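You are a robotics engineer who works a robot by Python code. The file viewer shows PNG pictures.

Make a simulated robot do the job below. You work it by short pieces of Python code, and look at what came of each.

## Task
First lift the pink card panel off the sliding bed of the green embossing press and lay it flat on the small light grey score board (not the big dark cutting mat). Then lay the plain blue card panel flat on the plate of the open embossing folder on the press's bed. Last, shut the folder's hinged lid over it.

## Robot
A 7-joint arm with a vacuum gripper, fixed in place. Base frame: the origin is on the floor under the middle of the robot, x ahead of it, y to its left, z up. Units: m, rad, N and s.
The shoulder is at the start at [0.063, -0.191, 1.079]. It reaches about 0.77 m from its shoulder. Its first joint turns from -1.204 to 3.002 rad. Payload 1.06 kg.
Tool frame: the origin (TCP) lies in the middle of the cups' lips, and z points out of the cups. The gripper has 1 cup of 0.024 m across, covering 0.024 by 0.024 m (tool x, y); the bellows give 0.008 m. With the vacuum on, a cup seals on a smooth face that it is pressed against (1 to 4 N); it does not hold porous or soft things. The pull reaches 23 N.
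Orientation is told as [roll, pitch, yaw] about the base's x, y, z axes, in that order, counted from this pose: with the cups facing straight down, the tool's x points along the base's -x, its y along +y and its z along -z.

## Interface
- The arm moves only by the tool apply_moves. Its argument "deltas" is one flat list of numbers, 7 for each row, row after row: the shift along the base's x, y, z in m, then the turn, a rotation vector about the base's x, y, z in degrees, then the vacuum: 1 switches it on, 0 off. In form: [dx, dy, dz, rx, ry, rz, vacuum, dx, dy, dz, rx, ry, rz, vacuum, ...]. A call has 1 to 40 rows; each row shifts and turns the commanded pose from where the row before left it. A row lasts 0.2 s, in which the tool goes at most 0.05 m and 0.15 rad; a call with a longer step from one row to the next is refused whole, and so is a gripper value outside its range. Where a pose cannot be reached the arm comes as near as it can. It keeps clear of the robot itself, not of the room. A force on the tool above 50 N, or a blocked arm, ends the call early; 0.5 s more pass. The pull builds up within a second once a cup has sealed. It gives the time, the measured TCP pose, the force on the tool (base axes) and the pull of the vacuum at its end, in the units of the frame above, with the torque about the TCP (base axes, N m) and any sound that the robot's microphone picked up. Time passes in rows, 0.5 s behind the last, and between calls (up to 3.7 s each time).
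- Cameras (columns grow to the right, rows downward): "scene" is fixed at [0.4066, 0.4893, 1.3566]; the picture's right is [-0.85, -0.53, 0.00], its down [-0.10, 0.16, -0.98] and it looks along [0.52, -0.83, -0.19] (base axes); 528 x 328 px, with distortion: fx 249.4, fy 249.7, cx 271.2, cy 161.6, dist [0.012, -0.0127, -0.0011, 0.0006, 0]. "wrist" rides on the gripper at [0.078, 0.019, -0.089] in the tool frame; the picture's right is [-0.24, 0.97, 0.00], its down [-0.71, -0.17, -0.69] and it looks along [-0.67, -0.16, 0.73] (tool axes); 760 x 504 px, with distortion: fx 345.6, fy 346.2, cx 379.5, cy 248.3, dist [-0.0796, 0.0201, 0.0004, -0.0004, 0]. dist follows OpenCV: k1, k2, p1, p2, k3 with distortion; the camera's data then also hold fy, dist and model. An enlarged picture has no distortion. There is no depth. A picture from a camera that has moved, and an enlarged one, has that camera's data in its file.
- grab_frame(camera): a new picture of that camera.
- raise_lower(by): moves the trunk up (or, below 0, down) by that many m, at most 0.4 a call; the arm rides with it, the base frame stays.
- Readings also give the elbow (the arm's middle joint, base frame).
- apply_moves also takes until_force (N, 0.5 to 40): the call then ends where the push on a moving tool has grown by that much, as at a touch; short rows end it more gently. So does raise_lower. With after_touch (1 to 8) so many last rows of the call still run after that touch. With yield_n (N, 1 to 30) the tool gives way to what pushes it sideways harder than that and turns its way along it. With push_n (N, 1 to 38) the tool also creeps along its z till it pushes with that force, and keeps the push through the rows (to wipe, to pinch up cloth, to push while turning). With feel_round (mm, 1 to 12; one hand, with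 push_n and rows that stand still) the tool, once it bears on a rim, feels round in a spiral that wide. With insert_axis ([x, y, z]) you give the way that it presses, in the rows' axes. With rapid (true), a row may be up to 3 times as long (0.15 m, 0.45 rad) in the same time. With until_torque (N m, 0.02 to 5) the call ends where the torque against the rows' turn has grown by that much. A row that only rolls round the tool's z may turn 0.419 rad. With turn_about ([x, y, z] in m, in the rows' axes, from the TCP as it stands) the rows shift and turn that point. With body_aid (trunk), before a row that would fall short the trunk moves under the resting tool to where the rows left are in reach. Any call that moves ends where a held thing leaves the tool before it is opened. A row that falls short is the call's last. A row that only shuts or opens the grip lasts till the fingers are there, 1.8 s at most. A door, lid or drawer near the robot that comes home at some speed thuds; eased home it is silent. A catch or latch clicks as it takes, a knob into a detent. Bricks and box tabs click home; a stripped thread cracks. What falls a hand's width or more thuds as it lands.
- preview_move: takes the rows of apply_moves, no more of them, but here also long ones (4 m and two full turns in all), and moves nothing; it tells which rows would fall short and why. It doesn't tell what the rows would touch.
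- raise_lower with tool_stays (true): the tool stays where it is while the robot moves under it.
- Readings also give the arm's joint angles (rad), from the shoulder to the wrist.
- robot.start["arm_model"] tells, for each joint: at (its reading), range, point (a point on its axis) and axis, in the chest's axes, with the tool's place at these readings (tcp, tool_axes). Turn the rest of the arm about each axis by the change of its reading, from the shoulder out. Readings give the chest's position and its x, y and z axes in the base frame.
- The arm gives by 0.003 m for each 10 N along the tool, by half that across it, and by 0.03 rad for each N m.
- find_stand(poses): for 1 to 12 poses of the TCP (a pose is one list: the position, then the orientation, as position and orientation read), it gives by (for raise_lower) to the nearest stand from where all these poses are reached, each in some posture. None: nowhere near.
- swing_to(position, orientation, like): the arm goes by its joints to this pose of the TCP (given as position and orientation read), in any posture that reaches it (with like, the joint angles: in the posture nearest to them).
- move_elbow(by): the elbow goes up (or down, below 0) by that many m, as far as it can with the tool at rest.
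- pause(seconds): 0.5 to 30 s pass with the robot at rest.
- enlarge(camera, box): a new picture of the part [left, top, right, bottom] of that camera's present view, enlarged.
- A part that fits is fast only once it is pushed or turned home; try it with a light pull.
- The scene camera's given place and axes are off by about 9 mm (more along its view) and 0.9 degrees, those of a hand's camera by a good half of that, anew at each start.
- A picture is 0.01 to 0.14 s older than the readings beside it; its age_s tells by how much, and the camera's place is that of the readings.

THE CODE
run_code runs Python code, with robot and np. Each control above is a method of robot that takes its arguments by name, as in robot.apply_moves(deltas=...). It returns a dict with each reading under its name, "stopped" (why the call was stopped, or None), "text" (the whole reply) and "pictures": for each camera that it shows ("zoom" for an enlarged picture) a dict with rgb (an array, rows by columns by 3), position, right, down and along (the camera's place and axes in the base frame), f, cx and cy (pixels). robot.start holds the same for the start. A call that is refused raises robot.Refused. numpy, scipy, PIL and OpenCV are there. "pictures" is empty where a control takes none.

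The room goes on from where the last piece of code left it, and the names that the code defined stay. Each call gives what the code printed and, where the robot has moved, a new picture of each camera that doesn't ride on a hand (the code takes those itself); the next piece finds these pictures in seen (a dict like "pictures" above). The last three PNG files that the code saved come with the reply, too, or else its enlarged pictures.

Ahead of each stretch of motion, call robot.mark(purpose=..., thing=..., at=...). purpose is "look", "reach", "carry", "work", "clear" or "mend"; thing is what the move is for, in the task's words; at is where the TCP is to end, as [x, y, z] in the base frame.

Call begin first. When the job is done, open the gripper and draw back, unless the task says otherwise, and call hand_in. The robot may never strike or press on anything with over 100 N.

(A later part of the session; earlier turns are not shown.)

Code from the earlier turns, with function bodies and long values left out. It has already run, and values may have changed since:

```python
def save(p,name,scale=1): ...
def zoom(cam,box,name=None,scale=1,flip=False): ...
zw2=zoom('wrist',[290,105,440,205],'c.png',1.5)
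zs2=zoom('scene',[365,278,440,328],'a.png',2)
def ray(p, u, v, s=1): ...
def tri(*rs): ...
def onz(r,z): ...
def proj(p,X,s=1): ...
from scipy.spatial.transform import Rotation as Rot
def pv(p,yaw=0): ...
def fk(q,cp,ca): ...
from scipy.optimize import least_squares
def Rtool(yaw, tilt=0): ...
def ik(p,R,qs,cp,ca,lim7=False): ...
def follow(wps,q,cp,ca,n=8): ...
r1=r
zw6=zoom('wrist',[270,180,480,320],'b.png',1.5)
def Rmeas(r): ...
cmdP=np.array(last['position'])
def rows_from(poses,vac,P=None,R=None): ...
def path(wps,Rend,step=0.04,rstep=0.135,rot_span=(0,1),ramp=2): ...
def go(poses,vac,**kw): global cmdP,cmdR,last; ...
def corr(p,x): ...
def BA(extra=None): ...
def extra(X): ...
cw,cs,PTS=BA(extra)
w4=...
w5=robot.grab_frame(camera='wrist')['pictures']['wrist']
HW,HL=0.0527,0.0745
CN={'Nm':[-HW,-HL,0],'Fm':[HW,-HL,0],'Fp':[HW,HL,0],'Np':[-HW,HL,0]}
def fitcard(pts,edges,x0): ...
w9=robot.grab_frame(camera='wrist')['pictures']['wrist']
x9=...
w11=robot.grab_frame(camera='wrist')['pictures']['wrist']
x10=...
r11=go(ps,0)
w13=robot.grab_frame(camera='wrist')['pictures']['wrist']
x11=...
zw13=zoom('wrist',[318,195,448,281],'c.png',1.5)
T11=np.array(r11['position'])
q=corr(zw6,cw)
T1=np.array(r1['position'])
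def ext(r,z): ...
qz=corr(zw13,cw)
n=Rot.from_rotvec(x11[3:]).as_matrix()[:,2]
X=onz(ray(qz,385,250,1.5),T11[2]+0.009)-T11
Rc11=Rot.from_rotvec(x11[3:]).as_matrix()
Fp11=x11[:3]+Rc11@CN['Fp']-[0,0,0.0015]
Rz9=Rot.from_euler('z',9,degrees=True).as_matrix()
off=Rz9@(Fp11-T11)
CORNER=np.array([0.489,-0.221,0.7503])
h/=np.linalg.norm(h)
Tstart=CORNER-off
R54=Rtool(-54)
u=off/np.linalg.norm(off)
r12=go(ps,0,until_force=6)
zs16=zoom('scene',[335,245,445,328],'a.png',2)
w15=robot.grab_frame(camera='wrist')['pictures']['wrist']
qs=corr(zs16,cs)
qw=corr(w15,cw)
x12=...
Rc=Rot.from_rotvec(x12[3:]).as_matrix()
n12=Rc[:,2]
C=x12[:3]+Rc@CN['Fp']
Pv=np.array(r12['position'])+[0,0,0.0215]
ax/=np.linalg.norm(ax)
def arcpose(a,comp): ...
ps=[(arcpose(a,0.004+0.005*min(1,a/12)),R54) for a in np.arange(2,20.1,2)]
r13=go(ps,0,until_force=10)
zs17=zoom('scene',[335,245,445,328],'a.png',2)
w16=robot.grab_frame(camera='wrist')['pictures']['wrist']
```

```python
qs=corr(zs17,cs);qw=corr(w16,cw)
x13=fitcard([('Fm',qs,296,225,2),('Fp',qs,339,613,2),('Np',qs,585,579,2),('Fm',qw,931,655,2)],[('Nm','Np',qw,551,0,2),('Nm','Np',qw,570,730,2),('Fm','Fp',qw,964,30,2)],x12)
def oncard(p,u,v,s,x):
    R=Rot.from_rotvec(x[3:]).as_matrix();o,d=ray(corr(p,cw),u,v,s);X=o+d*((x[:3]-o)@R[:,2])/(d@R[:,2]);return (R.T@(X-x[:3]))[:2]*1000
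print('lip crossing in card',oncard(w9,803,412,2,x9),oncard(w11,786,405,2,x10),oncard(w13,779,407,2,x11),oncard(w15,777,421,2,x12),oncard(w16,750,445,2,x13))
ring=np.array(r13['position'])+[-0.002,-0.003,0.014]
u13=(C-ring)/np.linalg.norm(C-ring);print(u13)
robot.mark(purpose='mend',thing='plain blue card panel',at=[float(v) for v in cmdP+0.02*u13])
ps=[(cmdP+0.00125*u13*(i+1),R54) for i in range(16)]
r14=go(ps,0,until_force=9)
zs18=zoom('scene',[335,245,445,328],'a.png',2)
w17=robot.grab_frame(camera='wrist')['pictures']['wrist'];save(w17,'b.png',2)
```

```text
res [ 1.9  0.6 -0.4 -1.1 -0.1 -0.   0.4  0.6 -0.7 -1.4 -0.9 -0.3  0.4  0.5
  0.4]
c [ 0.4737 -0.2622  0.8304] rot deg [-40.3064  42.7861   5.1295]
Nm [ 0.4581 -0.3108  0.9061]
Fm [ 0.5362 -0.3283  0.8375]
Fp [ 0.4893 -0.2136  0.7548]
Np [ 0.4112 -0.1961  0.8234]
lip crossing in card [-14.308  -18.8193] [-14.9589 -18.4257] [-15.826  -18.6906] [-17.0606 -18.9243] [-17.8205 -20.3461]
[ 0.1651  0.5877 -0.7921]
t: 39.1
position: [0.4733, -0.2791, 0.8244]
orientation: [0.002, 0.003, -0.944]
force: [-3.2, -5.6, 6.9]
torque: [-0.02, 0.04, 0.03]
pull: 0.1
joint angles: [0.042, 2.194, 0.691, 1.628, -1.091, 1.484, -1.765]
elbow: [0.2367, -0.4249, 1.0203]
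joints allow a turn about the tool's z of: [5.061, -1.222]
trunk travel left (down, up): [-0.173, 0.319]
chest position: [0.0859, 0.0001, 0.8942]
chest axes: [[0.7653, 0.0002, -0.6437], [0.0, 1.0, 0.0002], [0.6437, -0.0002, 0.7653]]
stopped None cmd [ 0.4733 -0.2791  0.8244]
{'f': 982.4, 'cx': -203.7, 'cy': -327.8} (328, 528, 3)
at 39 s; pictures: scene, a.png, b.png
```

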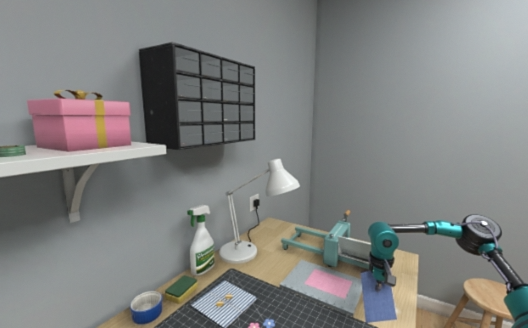

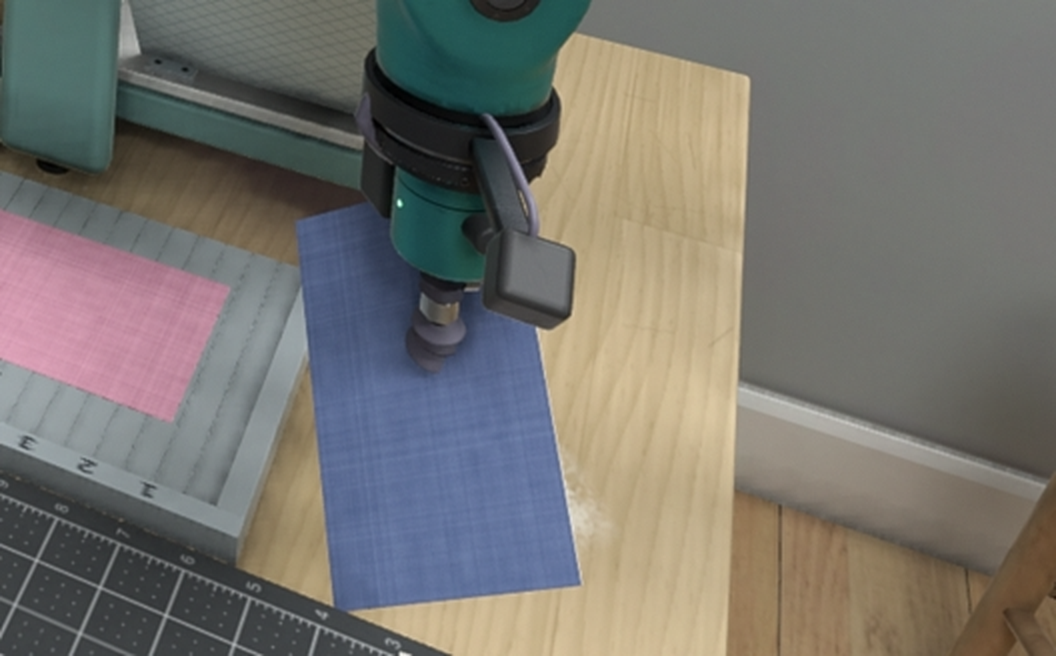

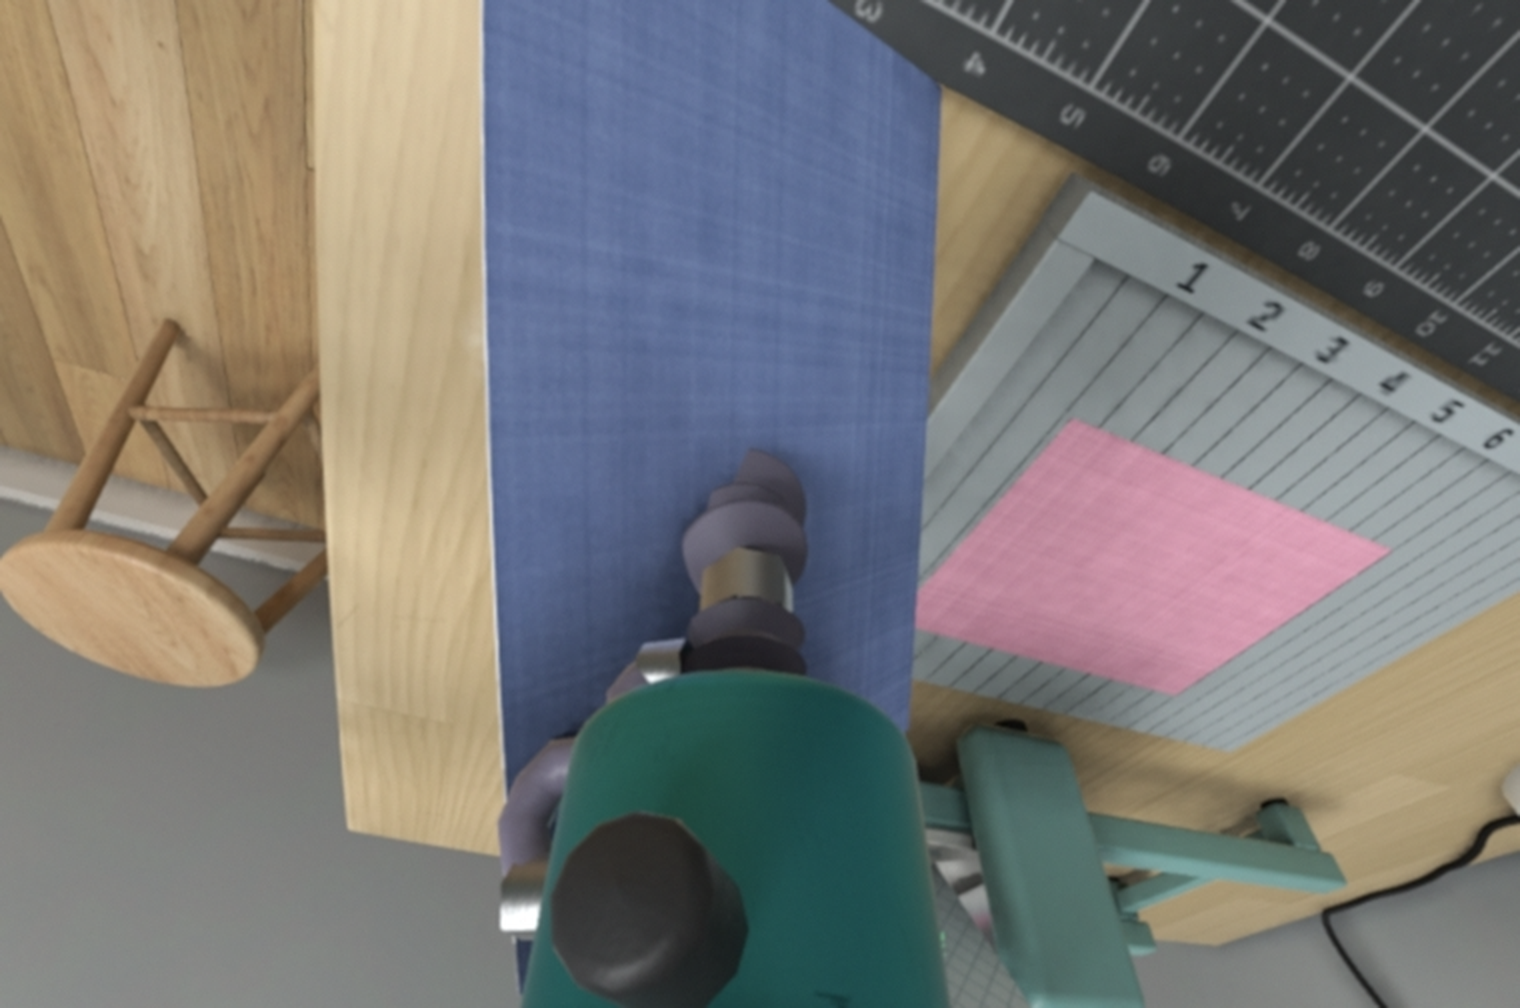

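```python
Cm=onz(ray(corr(w17,cw),942,88,2),0.753);print(Cm,onz(ray(corr(w16,cw),964,28,2),0.753))
C=np.array([Cm[0]+0.001,-0.2195,0.7505])
def uvec(az,el): 
    az,el=np.radians([az,el]);return np.array([np.cos(el)*np.cos(az),np.cos(el)*np.sin(az),-np.sin(el)])
def tcp_for(D,az=70,el=52):
    u=uvec(az,el);n=uvec(az,el-90);hh=uvec(az,0)
    return C-D*u-0.003*n+0.0035*hh-[0,0,0.013]+np.array([0.0005,0.001,-0.0025])
tgt=tcp_for(0.032);print(tgt)
st=np.array(r13['position'])+0.02*u13
robot.mark(purpose='mend',thing='plain blue card panel',at=[float(v) for v in tgt])
cmdP=st+[0,0,-0.0005]   # where the commanded pose stands
N=30
ps=[(cmdP+(tgt-cmdP)*(i+1)/N,Rtool(-54+30*(i+1)/N)) for i in range(N)]
print(robot.preview_move(deltas=rows_from(ps,0))['text'])
r15=go(ps,0,until_force=10)
zs19=zoom('scene',[335,245,445,328],'a.png',2)
w18=robot.grab_frame(camera='wrist')['pictures']['wrist'];save(w18,'b.png',2)
```

```text
[ 0.4947 -0.22    0.753 ] [ 0.4936 -0.2194  0.753 ]
[ 0.4899 -0.2359  0.7584]
every row is in reach
t: 42.8
position: [0.4794, -0.2611, 0.7991]
orientation: [0.003, -0.002, -0.694]
force: [-0.8, -4.0, 3.7]
torque: [-0.04, 0.01, 0.03]
pull: 0.1
joint angles: [-0.035, 2.224, 0.716, 1.651, -1.11, 1.41, -1.963]
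elbow: [0.2504, -0.4216, 1.0121]
joints allow a turn about the tool's z of: [5.236, -1.047]
trunk travel left (down, up): [-0.173, 0.319]
chest position: [0.0861, 0.0002, 0.8941]
chest axes: [[0.7651, 0.0001, -0.6439], [0.0, 1.0, 0.0001], [0.6439, -0.0001, 0.7651]]
stopped in row 16: the force on the tool changed by as much as was asked; the commanded pose now lies on the row's line, as far along as the tool got
stopped stopped in row 16: the force on the tool changed by as much as was asked; the commanded pose now lies on the row's line, as far along as the tool got cmd [ 0.4794 -0.2611  0.7991]
{'f': 982.4, 'cx': -203.7, 'cy': -327.8} (328, 528, 3)
at 43 s; pictures: scene, a.png, b.png
```

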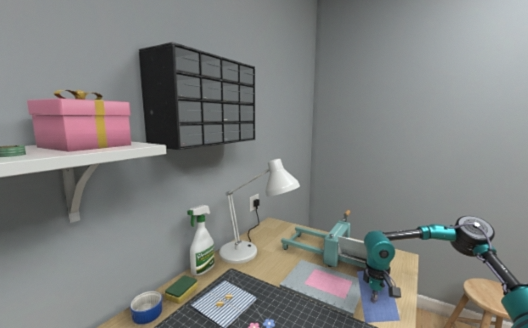

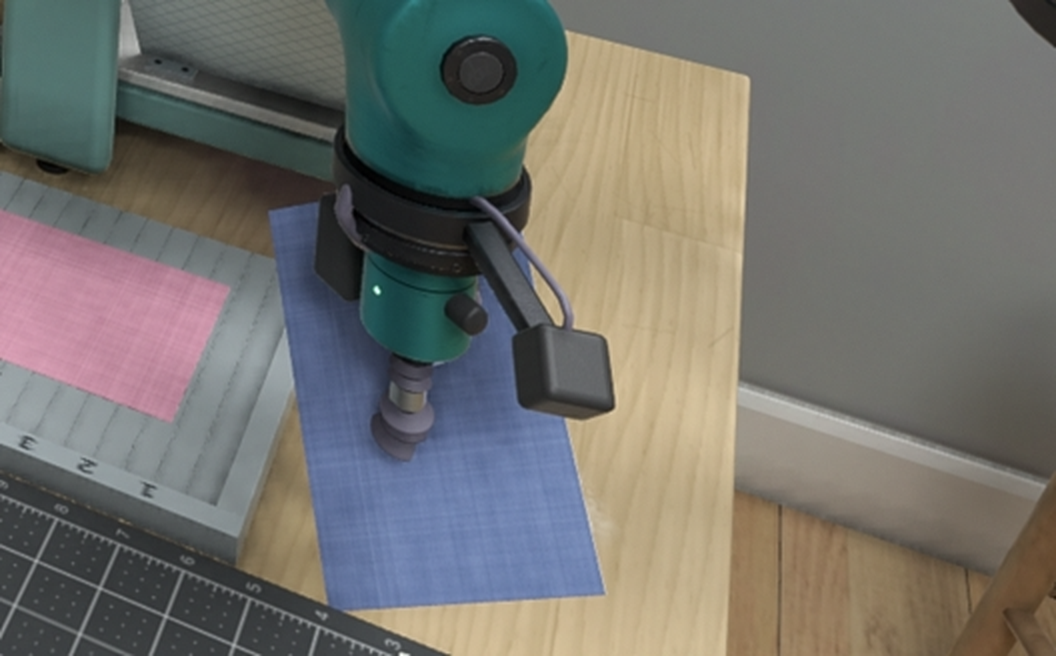

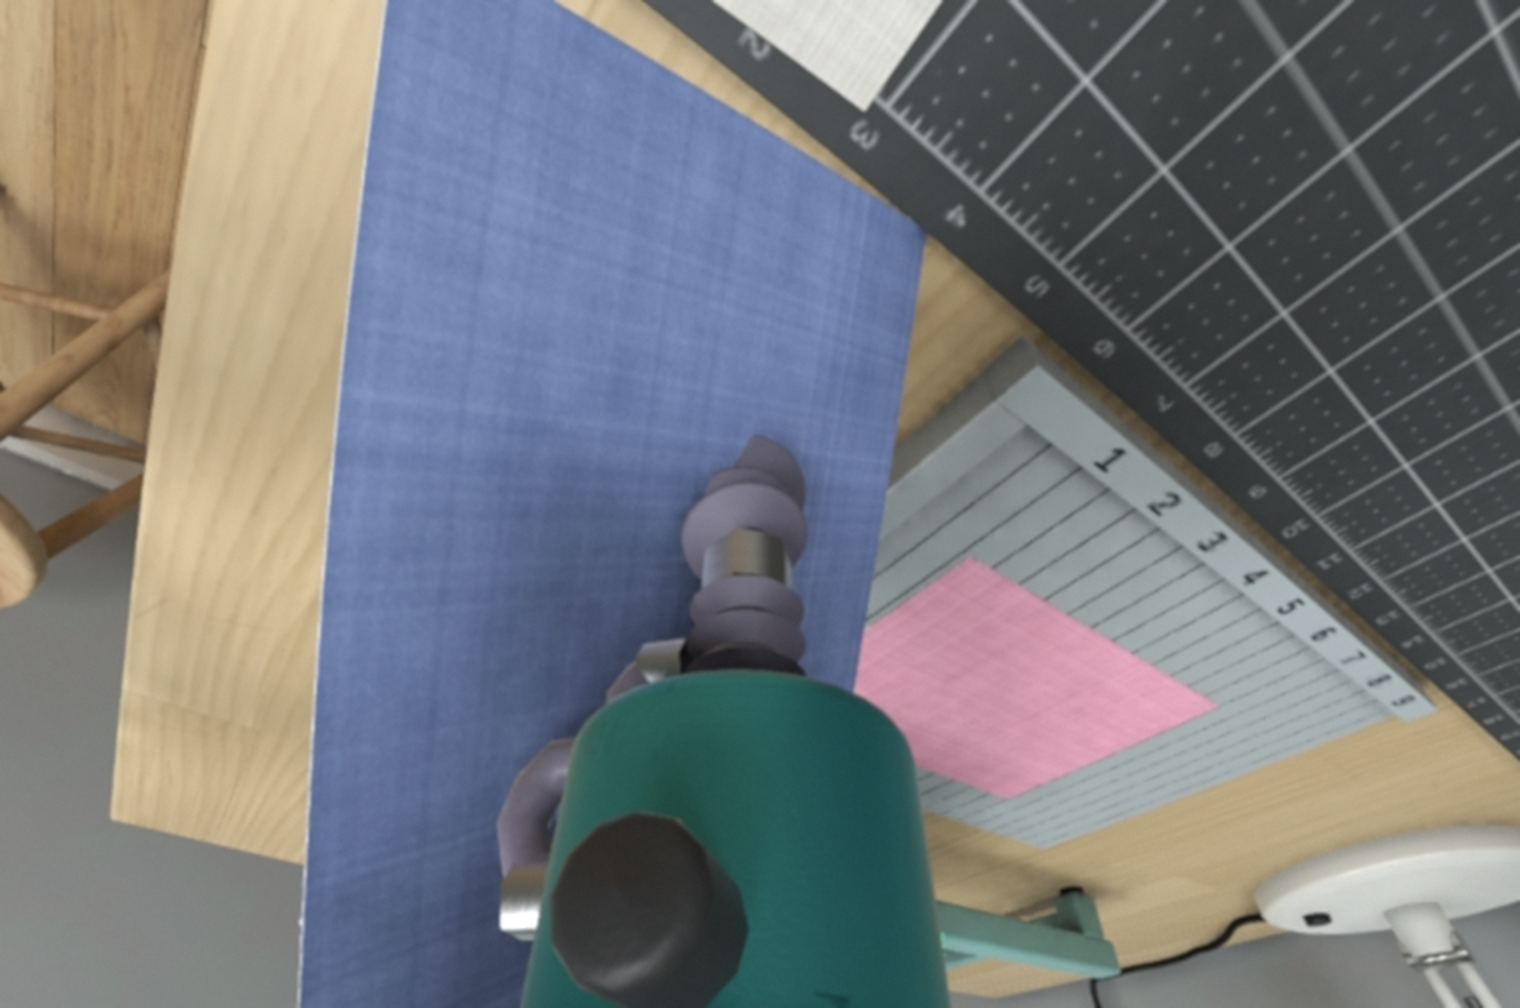

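```python
Cm=onz(ray(corr(w18,cw),925,233,2),0.753);print(Cm)
C=np.array([Cm[0]+0.0005,-0.2195,0.7505])
tgt=tcp_for(0.030,70,54);print(tgt)
robot.mark(purpose='mend',thing='plain blue card panel',at=[float(v) for v in tgt])
y0=np.degrees(r15['orientation'][2]);cmdR=Rtool(y0);cmdP=np.array(r15['position'])+[0,0.0005,-0.001]
N=34
ps=[(cmdP+(tgt-cmdP)*(i+1)/N,Rtool(y0+(-22-y0)*(i+1)/N)) for i in range(N)]
r16=go(ps,0,until_force=17)
zs20=zoom('scene',[335,245,445,328],'a.png',2)
w19=robot.grab_frame(camera='wrist')['pictures']['wrist'];save(w19,'b.png',2)
```

```text
[ 0.4962 -0.22    0.753 ]
[ 0.4915 -0.2341  0.7575]
t: 50.0
position: [0.492, -0.2343, 0.7587]
orientation: [0.002, -0.003, -0.376]
force: [-1.6, -6.8, 7.4]
torque: [0.04, -0.02, -0.03]
pull: 0.0
joint angles: [-0.168, 2.293, 0.745, 1.644, -1.134, 1.304, -2.217]
elbow: [0.2775, -0.4028, 1.0066]
joints allow a turn about the tool's z of: [5.411, -0.873]
trunk travel left (down, up): [-0.173, 0.319]
chest position: [0.086, -0.0, 0.8942]
chest axes: [[0.7652, 0.0002, -0.6438], [0.0, 1.0, 0.0004], [0.6438, -0.0003, 0.7652]]
stopped None cmd [ 0.492  -0.2343  0.7587]
{'f': 982.4, 'cx': -203.7, 'cy': -327.8} (328, 528, 3)
at 50 s; pictures: scene, a.png, b.png
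```

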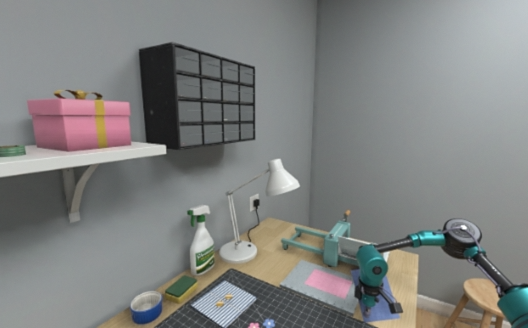

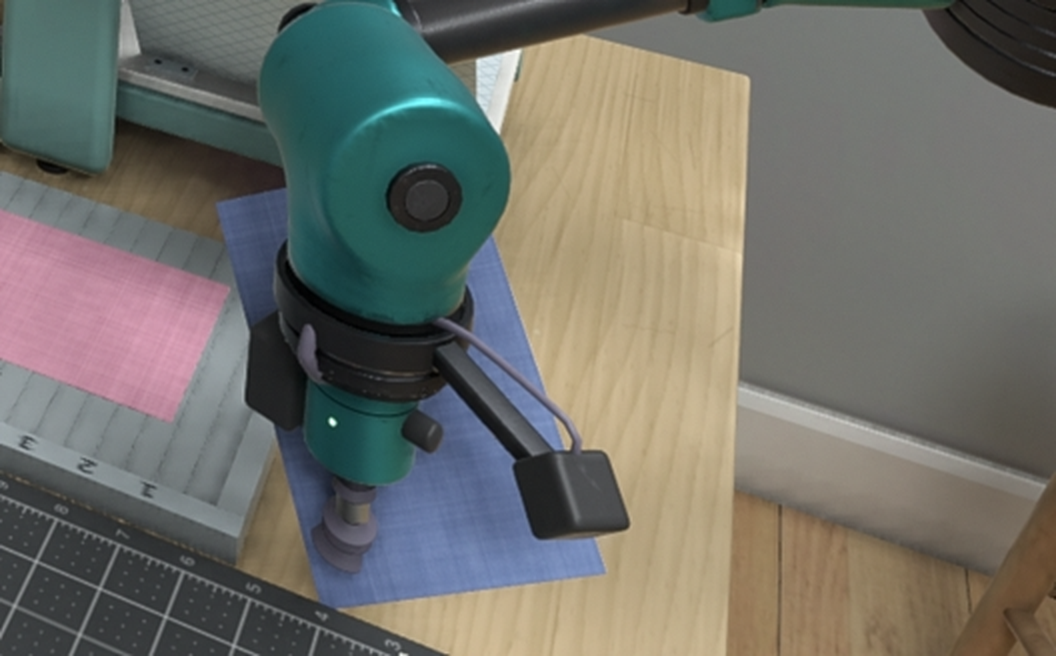

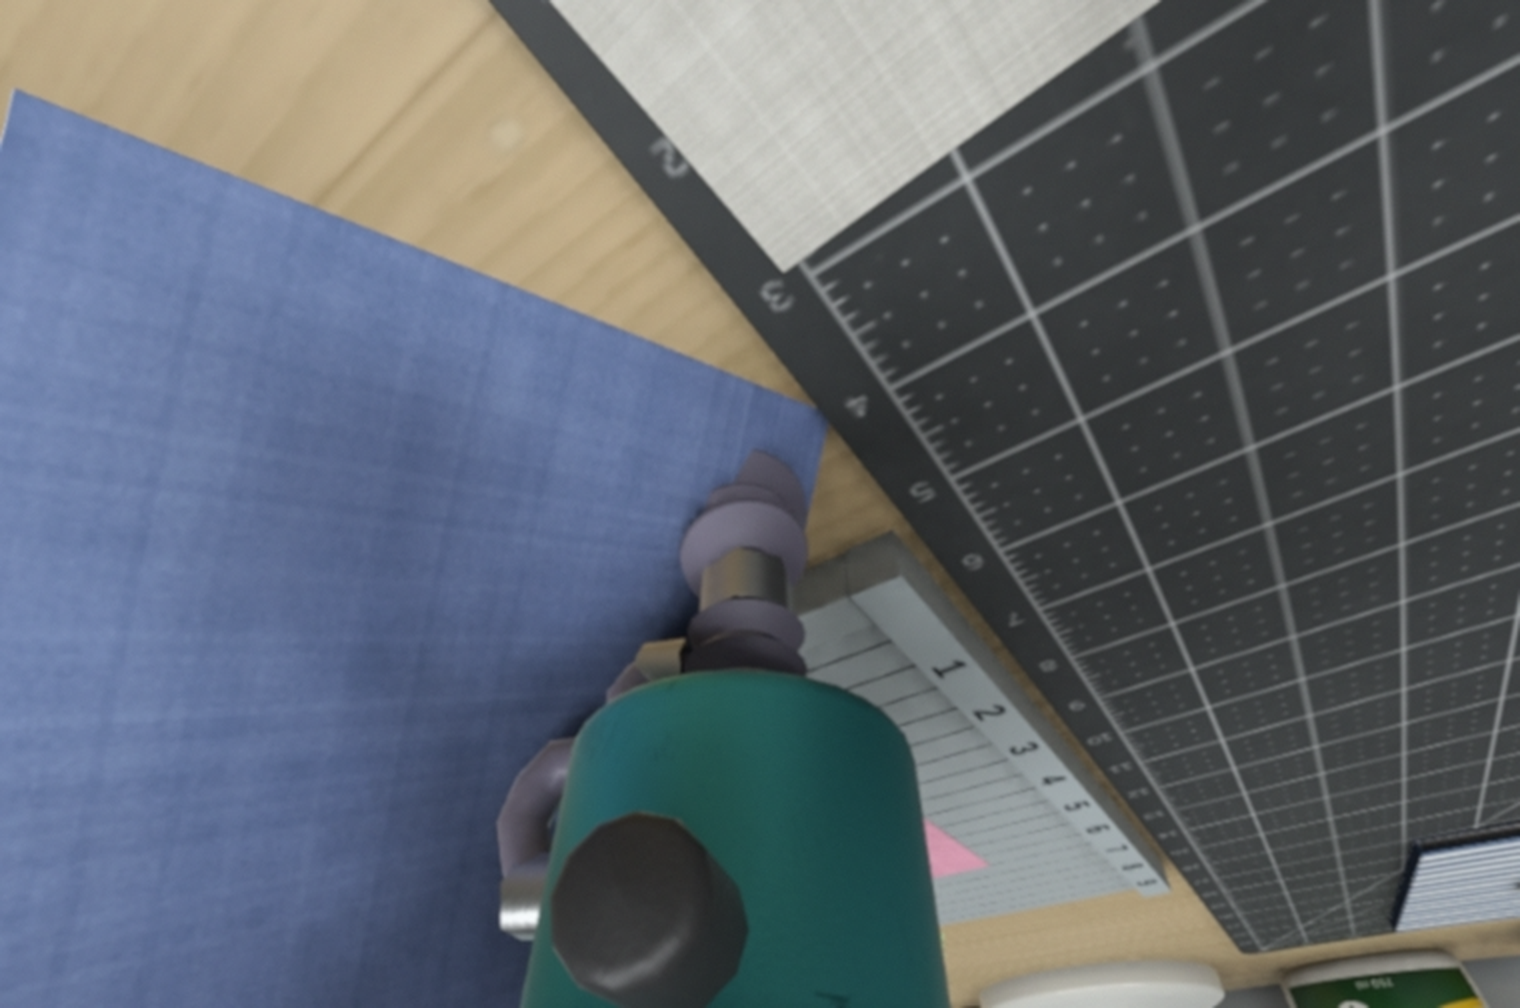

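```python
qs=corr(zs20,cs);qw=corr(w19,cw)
x16=fitcard([('Fm',qs,217,203,2),('Np',qs,606,572,2),('Np',qw,16,89,2),('Fp',qw,829,412,2)],[('Np','Fp',qw,810,405,2),('Fm','Fp',qw,808,520,2),('Fm','Fp',qs,320,598,2),('Np','Fp',qs,340,607,2),('Nm','Np',qs,495,240,2)],x13)
Rc=Rot.from_rotvec(x16[3:]).as_matrix();print(Rc[:,2],np.degrees(np.arccos(Rc[2,2])),np.degrees(np.arctan2(Rc[1,2],Rc[0,2])))
print(oncard(w19,752,451,2,x16)-[HW*1000,HL*1000])
ring=np.array(r16['position'])+[-0.0015,-0.0035,0.0135]
print((Rc.T@(ring-x16[:3])-[HW,HL,0])*1000)
zs21=zoom('scene',[352,298,388,322],'a.png',2)
zw14=zoom('wrist',[318,185,468,285],'b.png',1.5)
```

```text
res [ 0.8  0.2 -0.1  1.3  0.  -0.  -0.1  0.4 -0.4 -1.2 -1.  -0.5  1.7  1.6
 -2.  -1.4  0.8]
c [ 0.4854 -0.2774  0.8196] rot deg [-45.0326  16.898   23.1969]
Nm [ 0.4729 -0.3376  0.8871]
Fm [ 0.566  -0.3122  0.8447]
Fp [ 0.4979 -0.2173  0.7521]
Np [ 0.4048 -0.2427  0.7945]
[0.1061 0.7325 0.6724] 47.746188906918 81.75631024242402
[-15.9    -12.3656]
[-19.6001 -22.1371  -2.2717]
{'f': 3403.7, 'cx': -1080.9, 'cy': -1857.1} (328, 528, 3)
{'f': 1733.6, 'cx': 311.2, 'cy': 319.7} (505, 760, 3)
at 50 s; pictures: a.png, b.png
```

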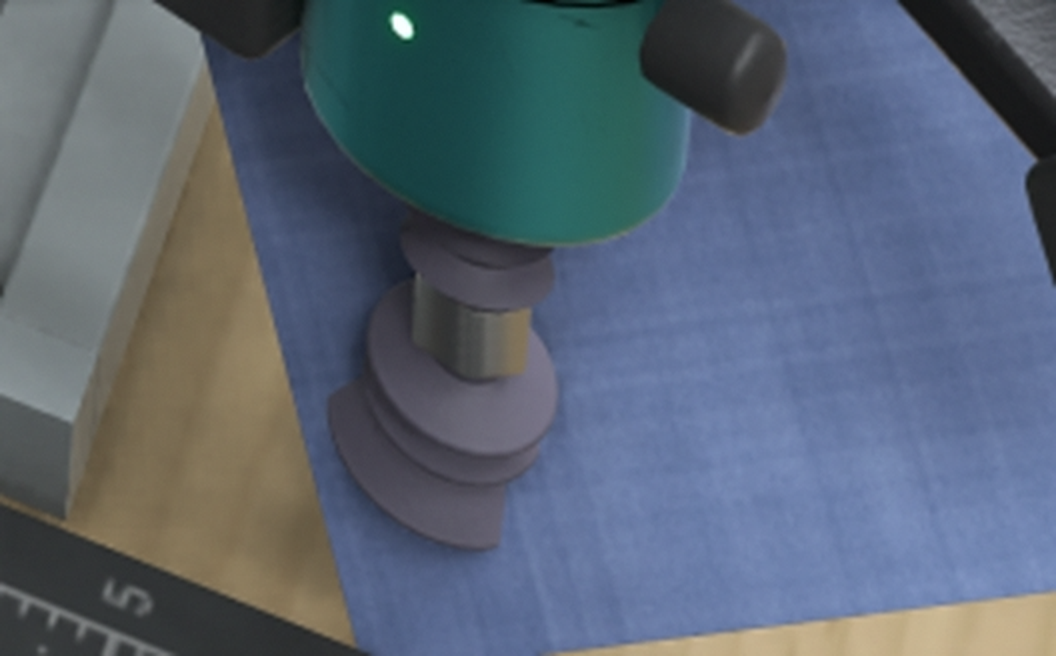

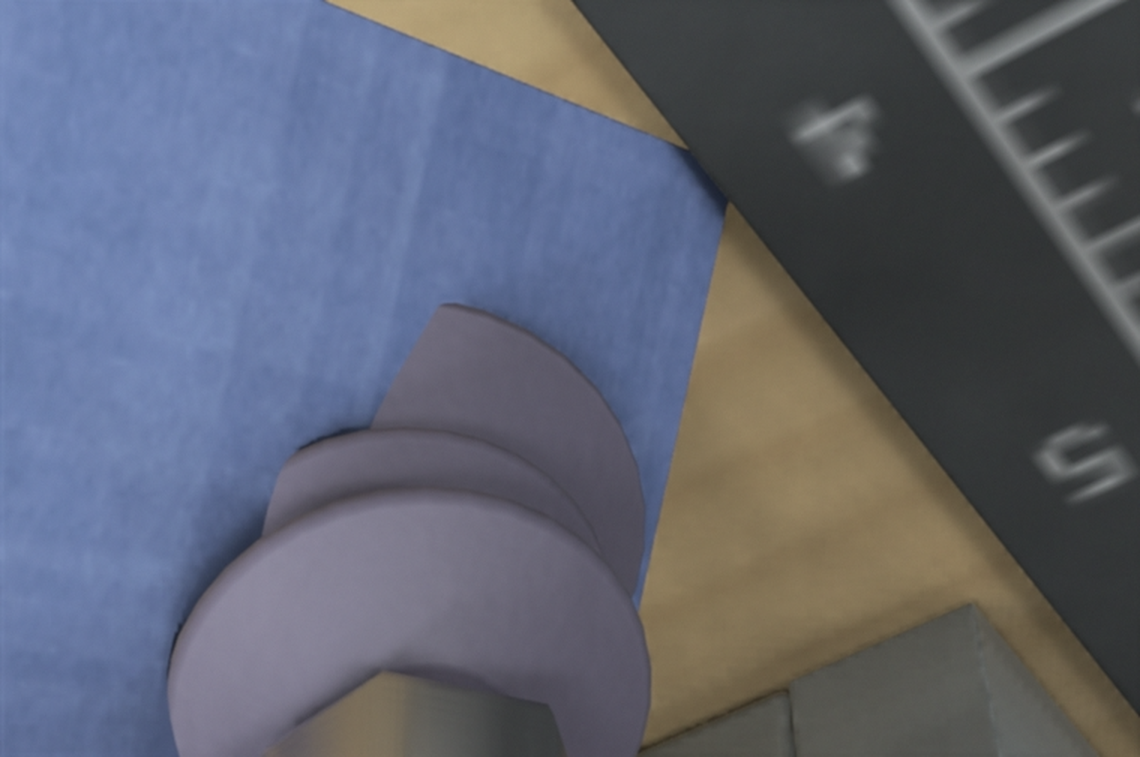

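```python
R22=Rtool(-22);cmdR=R22;cmdP=tgt.copy()
u=uvec(68,52)
robot.mark(purpose='mend',thing='plain blue card panel',at=[float(v) for v in cmdP+0.014*u])
ps=[(cmdP+0.014*u*(i+1)/11,R22) for i in range(11)]
r17=go(ps,0,until_force=14)
zs22=zoom('scene',[335,245,445,328],'a.png',2)
w20=robot.grab_frame(camera='wrist')['pictures']['wrist'];save(w20,'b.png',2)
zs23=zoom('scene',[350,302,386,326],'c.png',2)
```

```text
t: 52.9
position: [0.4959, -0.2266, 0.7475]
orientation: [0.002, -0.001, -0.374]
force: [-1.6, -5.6, 4.9]
torque: [0.05, -0.01, -0.01]
pull: 0.1
joint angles: [-0.199, 2.318, 0.745, 1.641, -1.136, 1.269, -2.203]
elbow: [0.2874, -0.3968, 0.9988]
joints allow a turn about the tool's z of: [5.411, -0.873]
trunk travel left (down, up): [-0.173, 0.319]
chest position: [0.086, 0.0001, 0.8942]
chest axes: [[0.7652, 0.0002, -0.6438], [0.0, 1.0, 0.0003], [0.6438, -0.0002, 0.7652]]
stopped None cmd [ 0.4959 -0.2266  0.7475]
{'f': 982.4, 'cx': -203.7, 'cy': -327.8} (328, 528, 3)
{'f': 3403.7, 'cx': -1054.2, 'cy': -1911.4} (328, 528, 3)
at 53 s; pictures: scene, a.png, b.png, c.png
```

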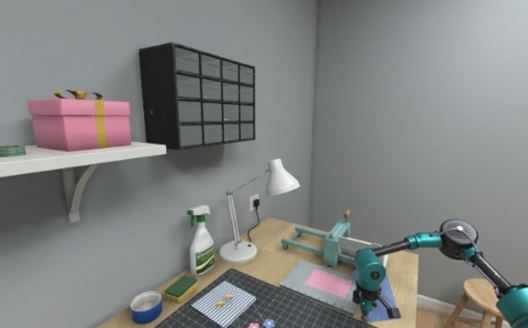

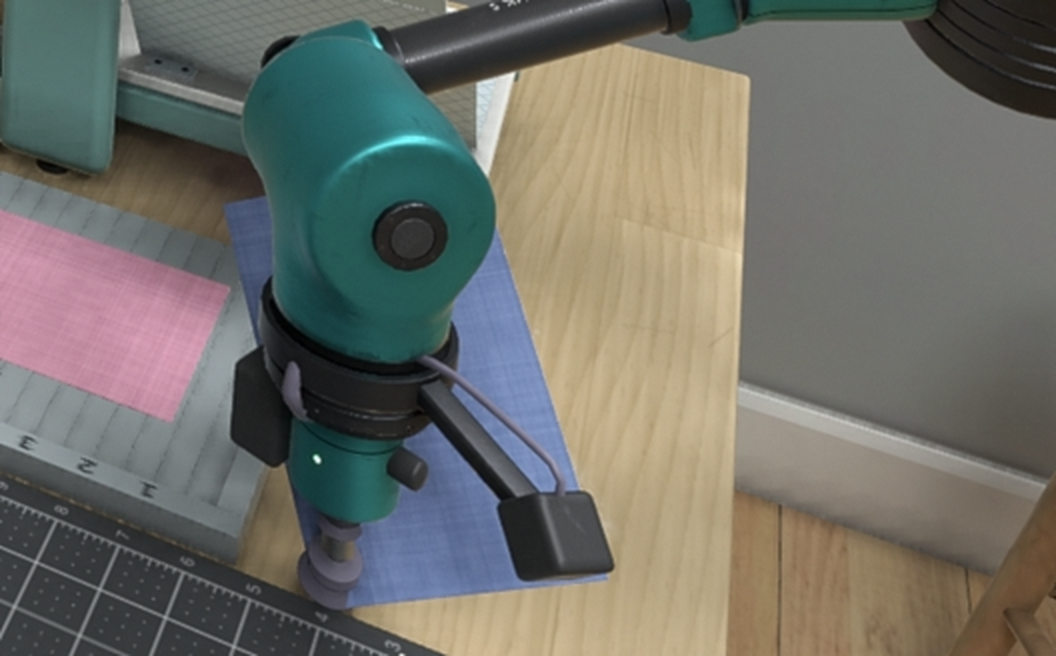

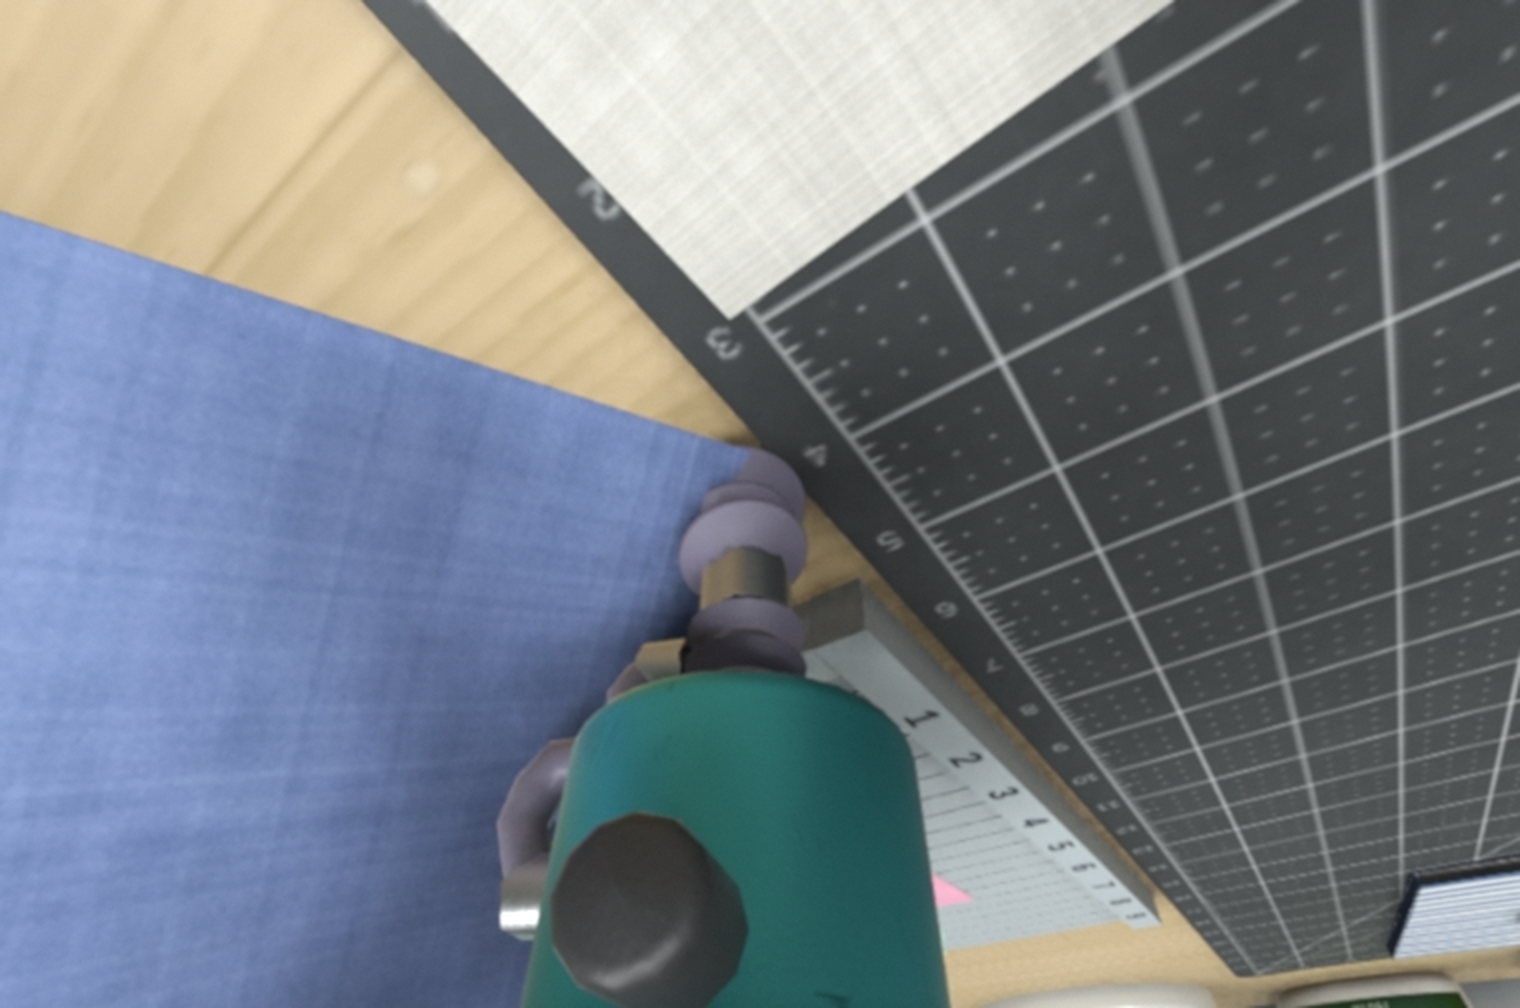

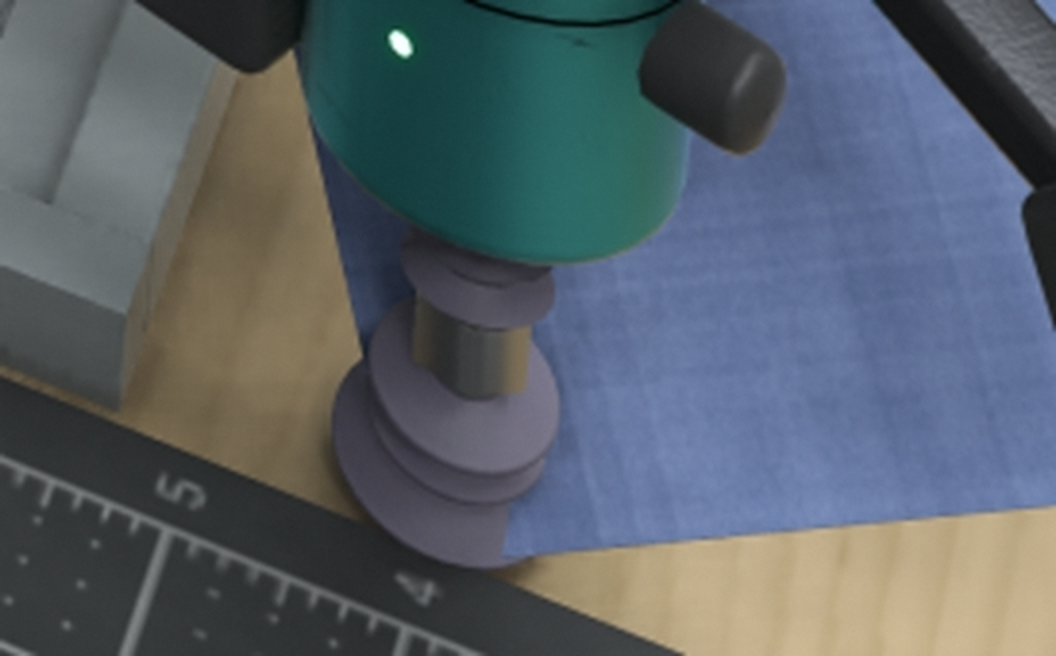

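```python
cmdR=R22;cmdP=tgt+0.014*uvec(68,52)
u=uvec(62,35)
robot.mark(purpose='mend',thing='plain blue card panel',at=[float(v) for v in cmdP+0.0055*u])
ps=[(cmdP+0.0055*u*(i+1)/5,R22) for i in range(5)]
c18=ps[-1][0]
r18=go(ps,0,until_force=14)
zs24=zoom('scene',[335,245,445,328],'a.png',2)
w21=robot.grab_frame(camera='wrist')['pictures']['wrist'];save(w21,'b.png',2)
zs25=zoom('scene',[350,302,386,326],'c.png',2)
```

```text
t: 54.4
position: [0.498, -0.2215, 0.746]
orientation: [0.003, -0.003, -0.375]
force: [0.5, -2.5, 5.9]
torque: [0.04, 0.0, -0.01]
pull: 0.1
joint angles: [-0.209, 2.335, 0.749, 1.635, -1.131, 1.258, -2.192]
elbow: [0.2898, -0.3974, 0.9981]
joints allow a turn about the tool's z of: [5.236, -0.873]
trunk travel left (down, up): [-0.173, 0.319]
chest position: [0.0861, 0.0002, 0.8942]
chest axes: [[0.7651, 0.0, -0.6439], [0.0, 1.0, 0.0001], [0.6439, -0.0001, 0.7651]]
stopped None cmd [ 0.498  -0.2215  0.746 ]
{'f': 982.4, 'cx': -203.7, 'cy': -327.8} (328, 528, 3)
{'f': 3403.7, 'cx': -1054.2, 'cy': -1911.4} (328, 528, 3)
at 54 s; pictures: scene, a.png, b.png, c.png
```

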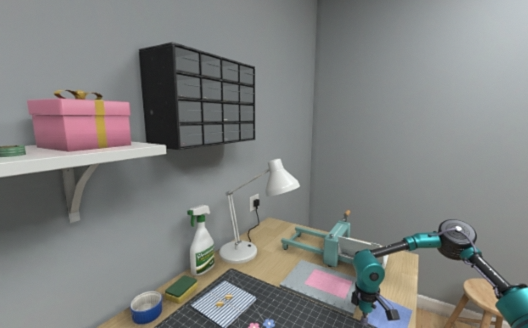

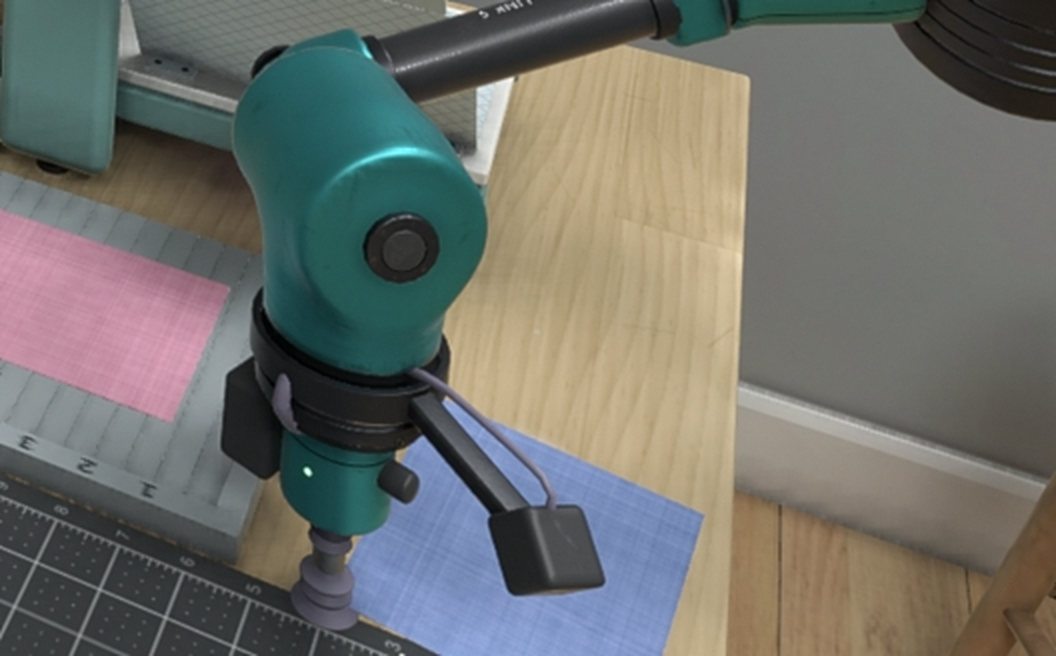

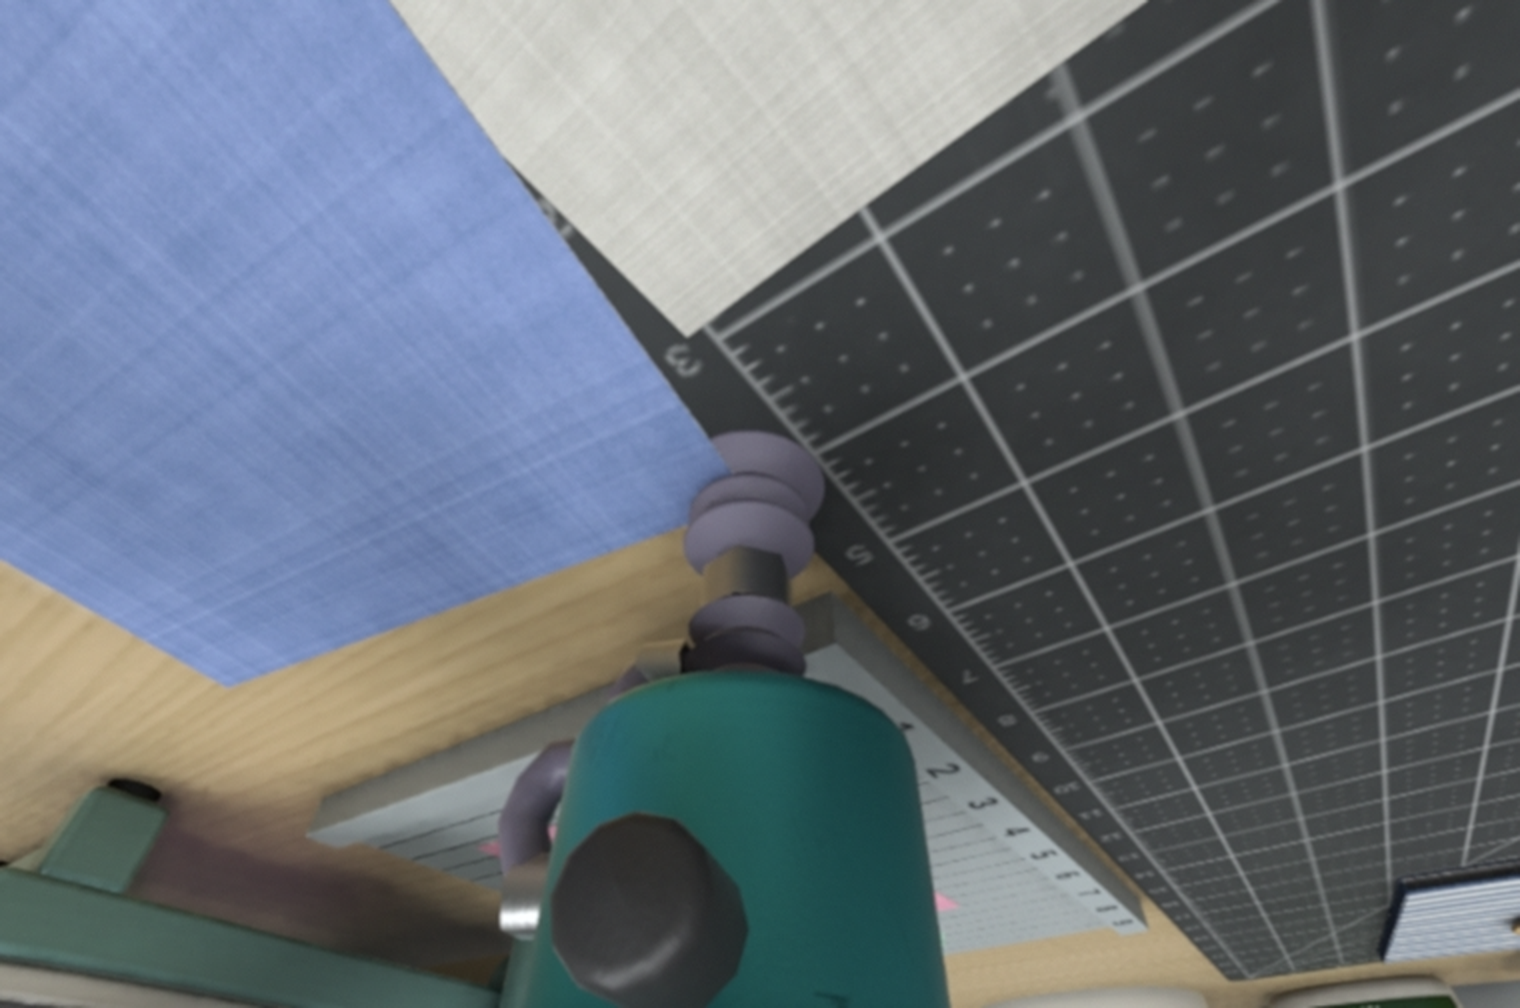

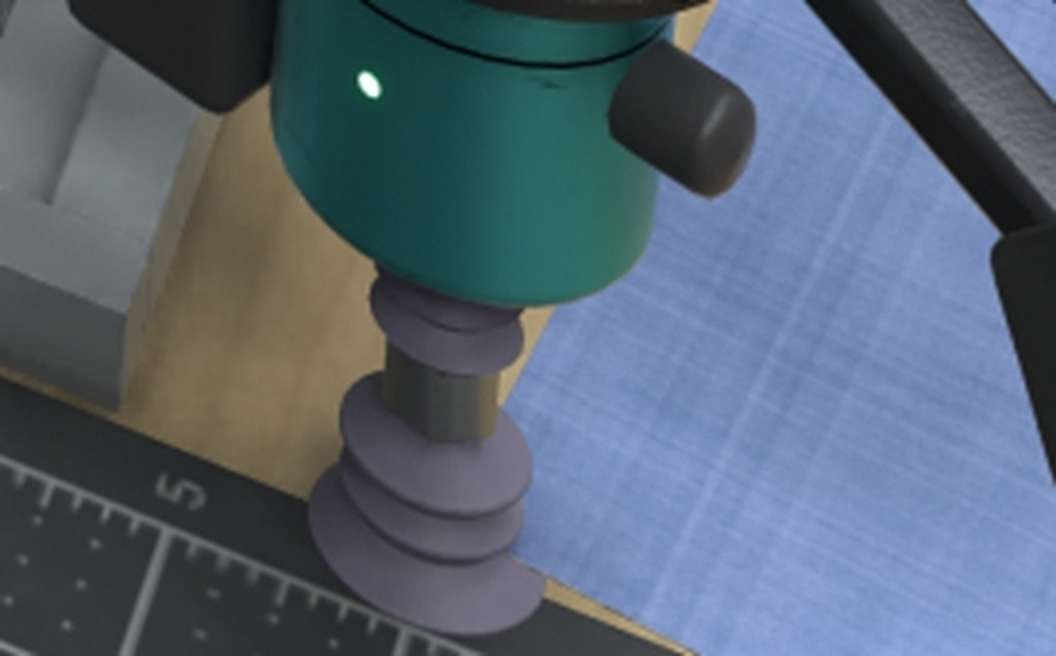

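```python
cmdR=R22;cmdP=c18.copy()
robot.mark(purpose='mend',thing='plain blue card panel',at=[0.511,-0.207,0.762])
ps=[(np.array(p),R22) for p in ([0.4985,-0.2215,0.750],[0.4995,-0.2205,0.7545],[0.5035,-0.216,0.7555],[0.508,-0.2105,0.757],[0.511,-0.207,0.762])]
r19=go(ps,0)
zs26=zoom('scene',[335,245,445,328],'a.png',2)
w22=robot.grab_frame(camera='wrist')['pictures']['wrist'];save(w22,'b.png',2)
```

```text
t: 55.9
position: [0.514, -0.2064, 0.7615]
orientation: [-0.001, 0.002, -0.374]
force: [0.5, 0.0, -0.5]
torque: [-0.03, -0.02, -0.01]
pull: 0.1
joint angles: [-0.218, 2.405, 0.773, 1.562, -1.082, 1.288, -2.206]
elbow: [0.3017, -0.3788, 1.01]
joints allow a turn about the tool's z of: [5.236, -0.873]
trunk travel left (down, up): [-0.173, 0.319]
chest position: [0.0864, 0.0003, 0.8941]
chest axes: [[0.7649, 0.0001, -0.6441], [0.0, 1.0, 0.0001], [0.6441, 0.0, 0.7649]]
stopped None cmd [ 0.511 -0.207  0.762]
{'f': 982.4, 'cx': -203.7, 'cy': -327.8} (328, 528, 3)
at 56 s; pictures: scene, a.png, b.png
```

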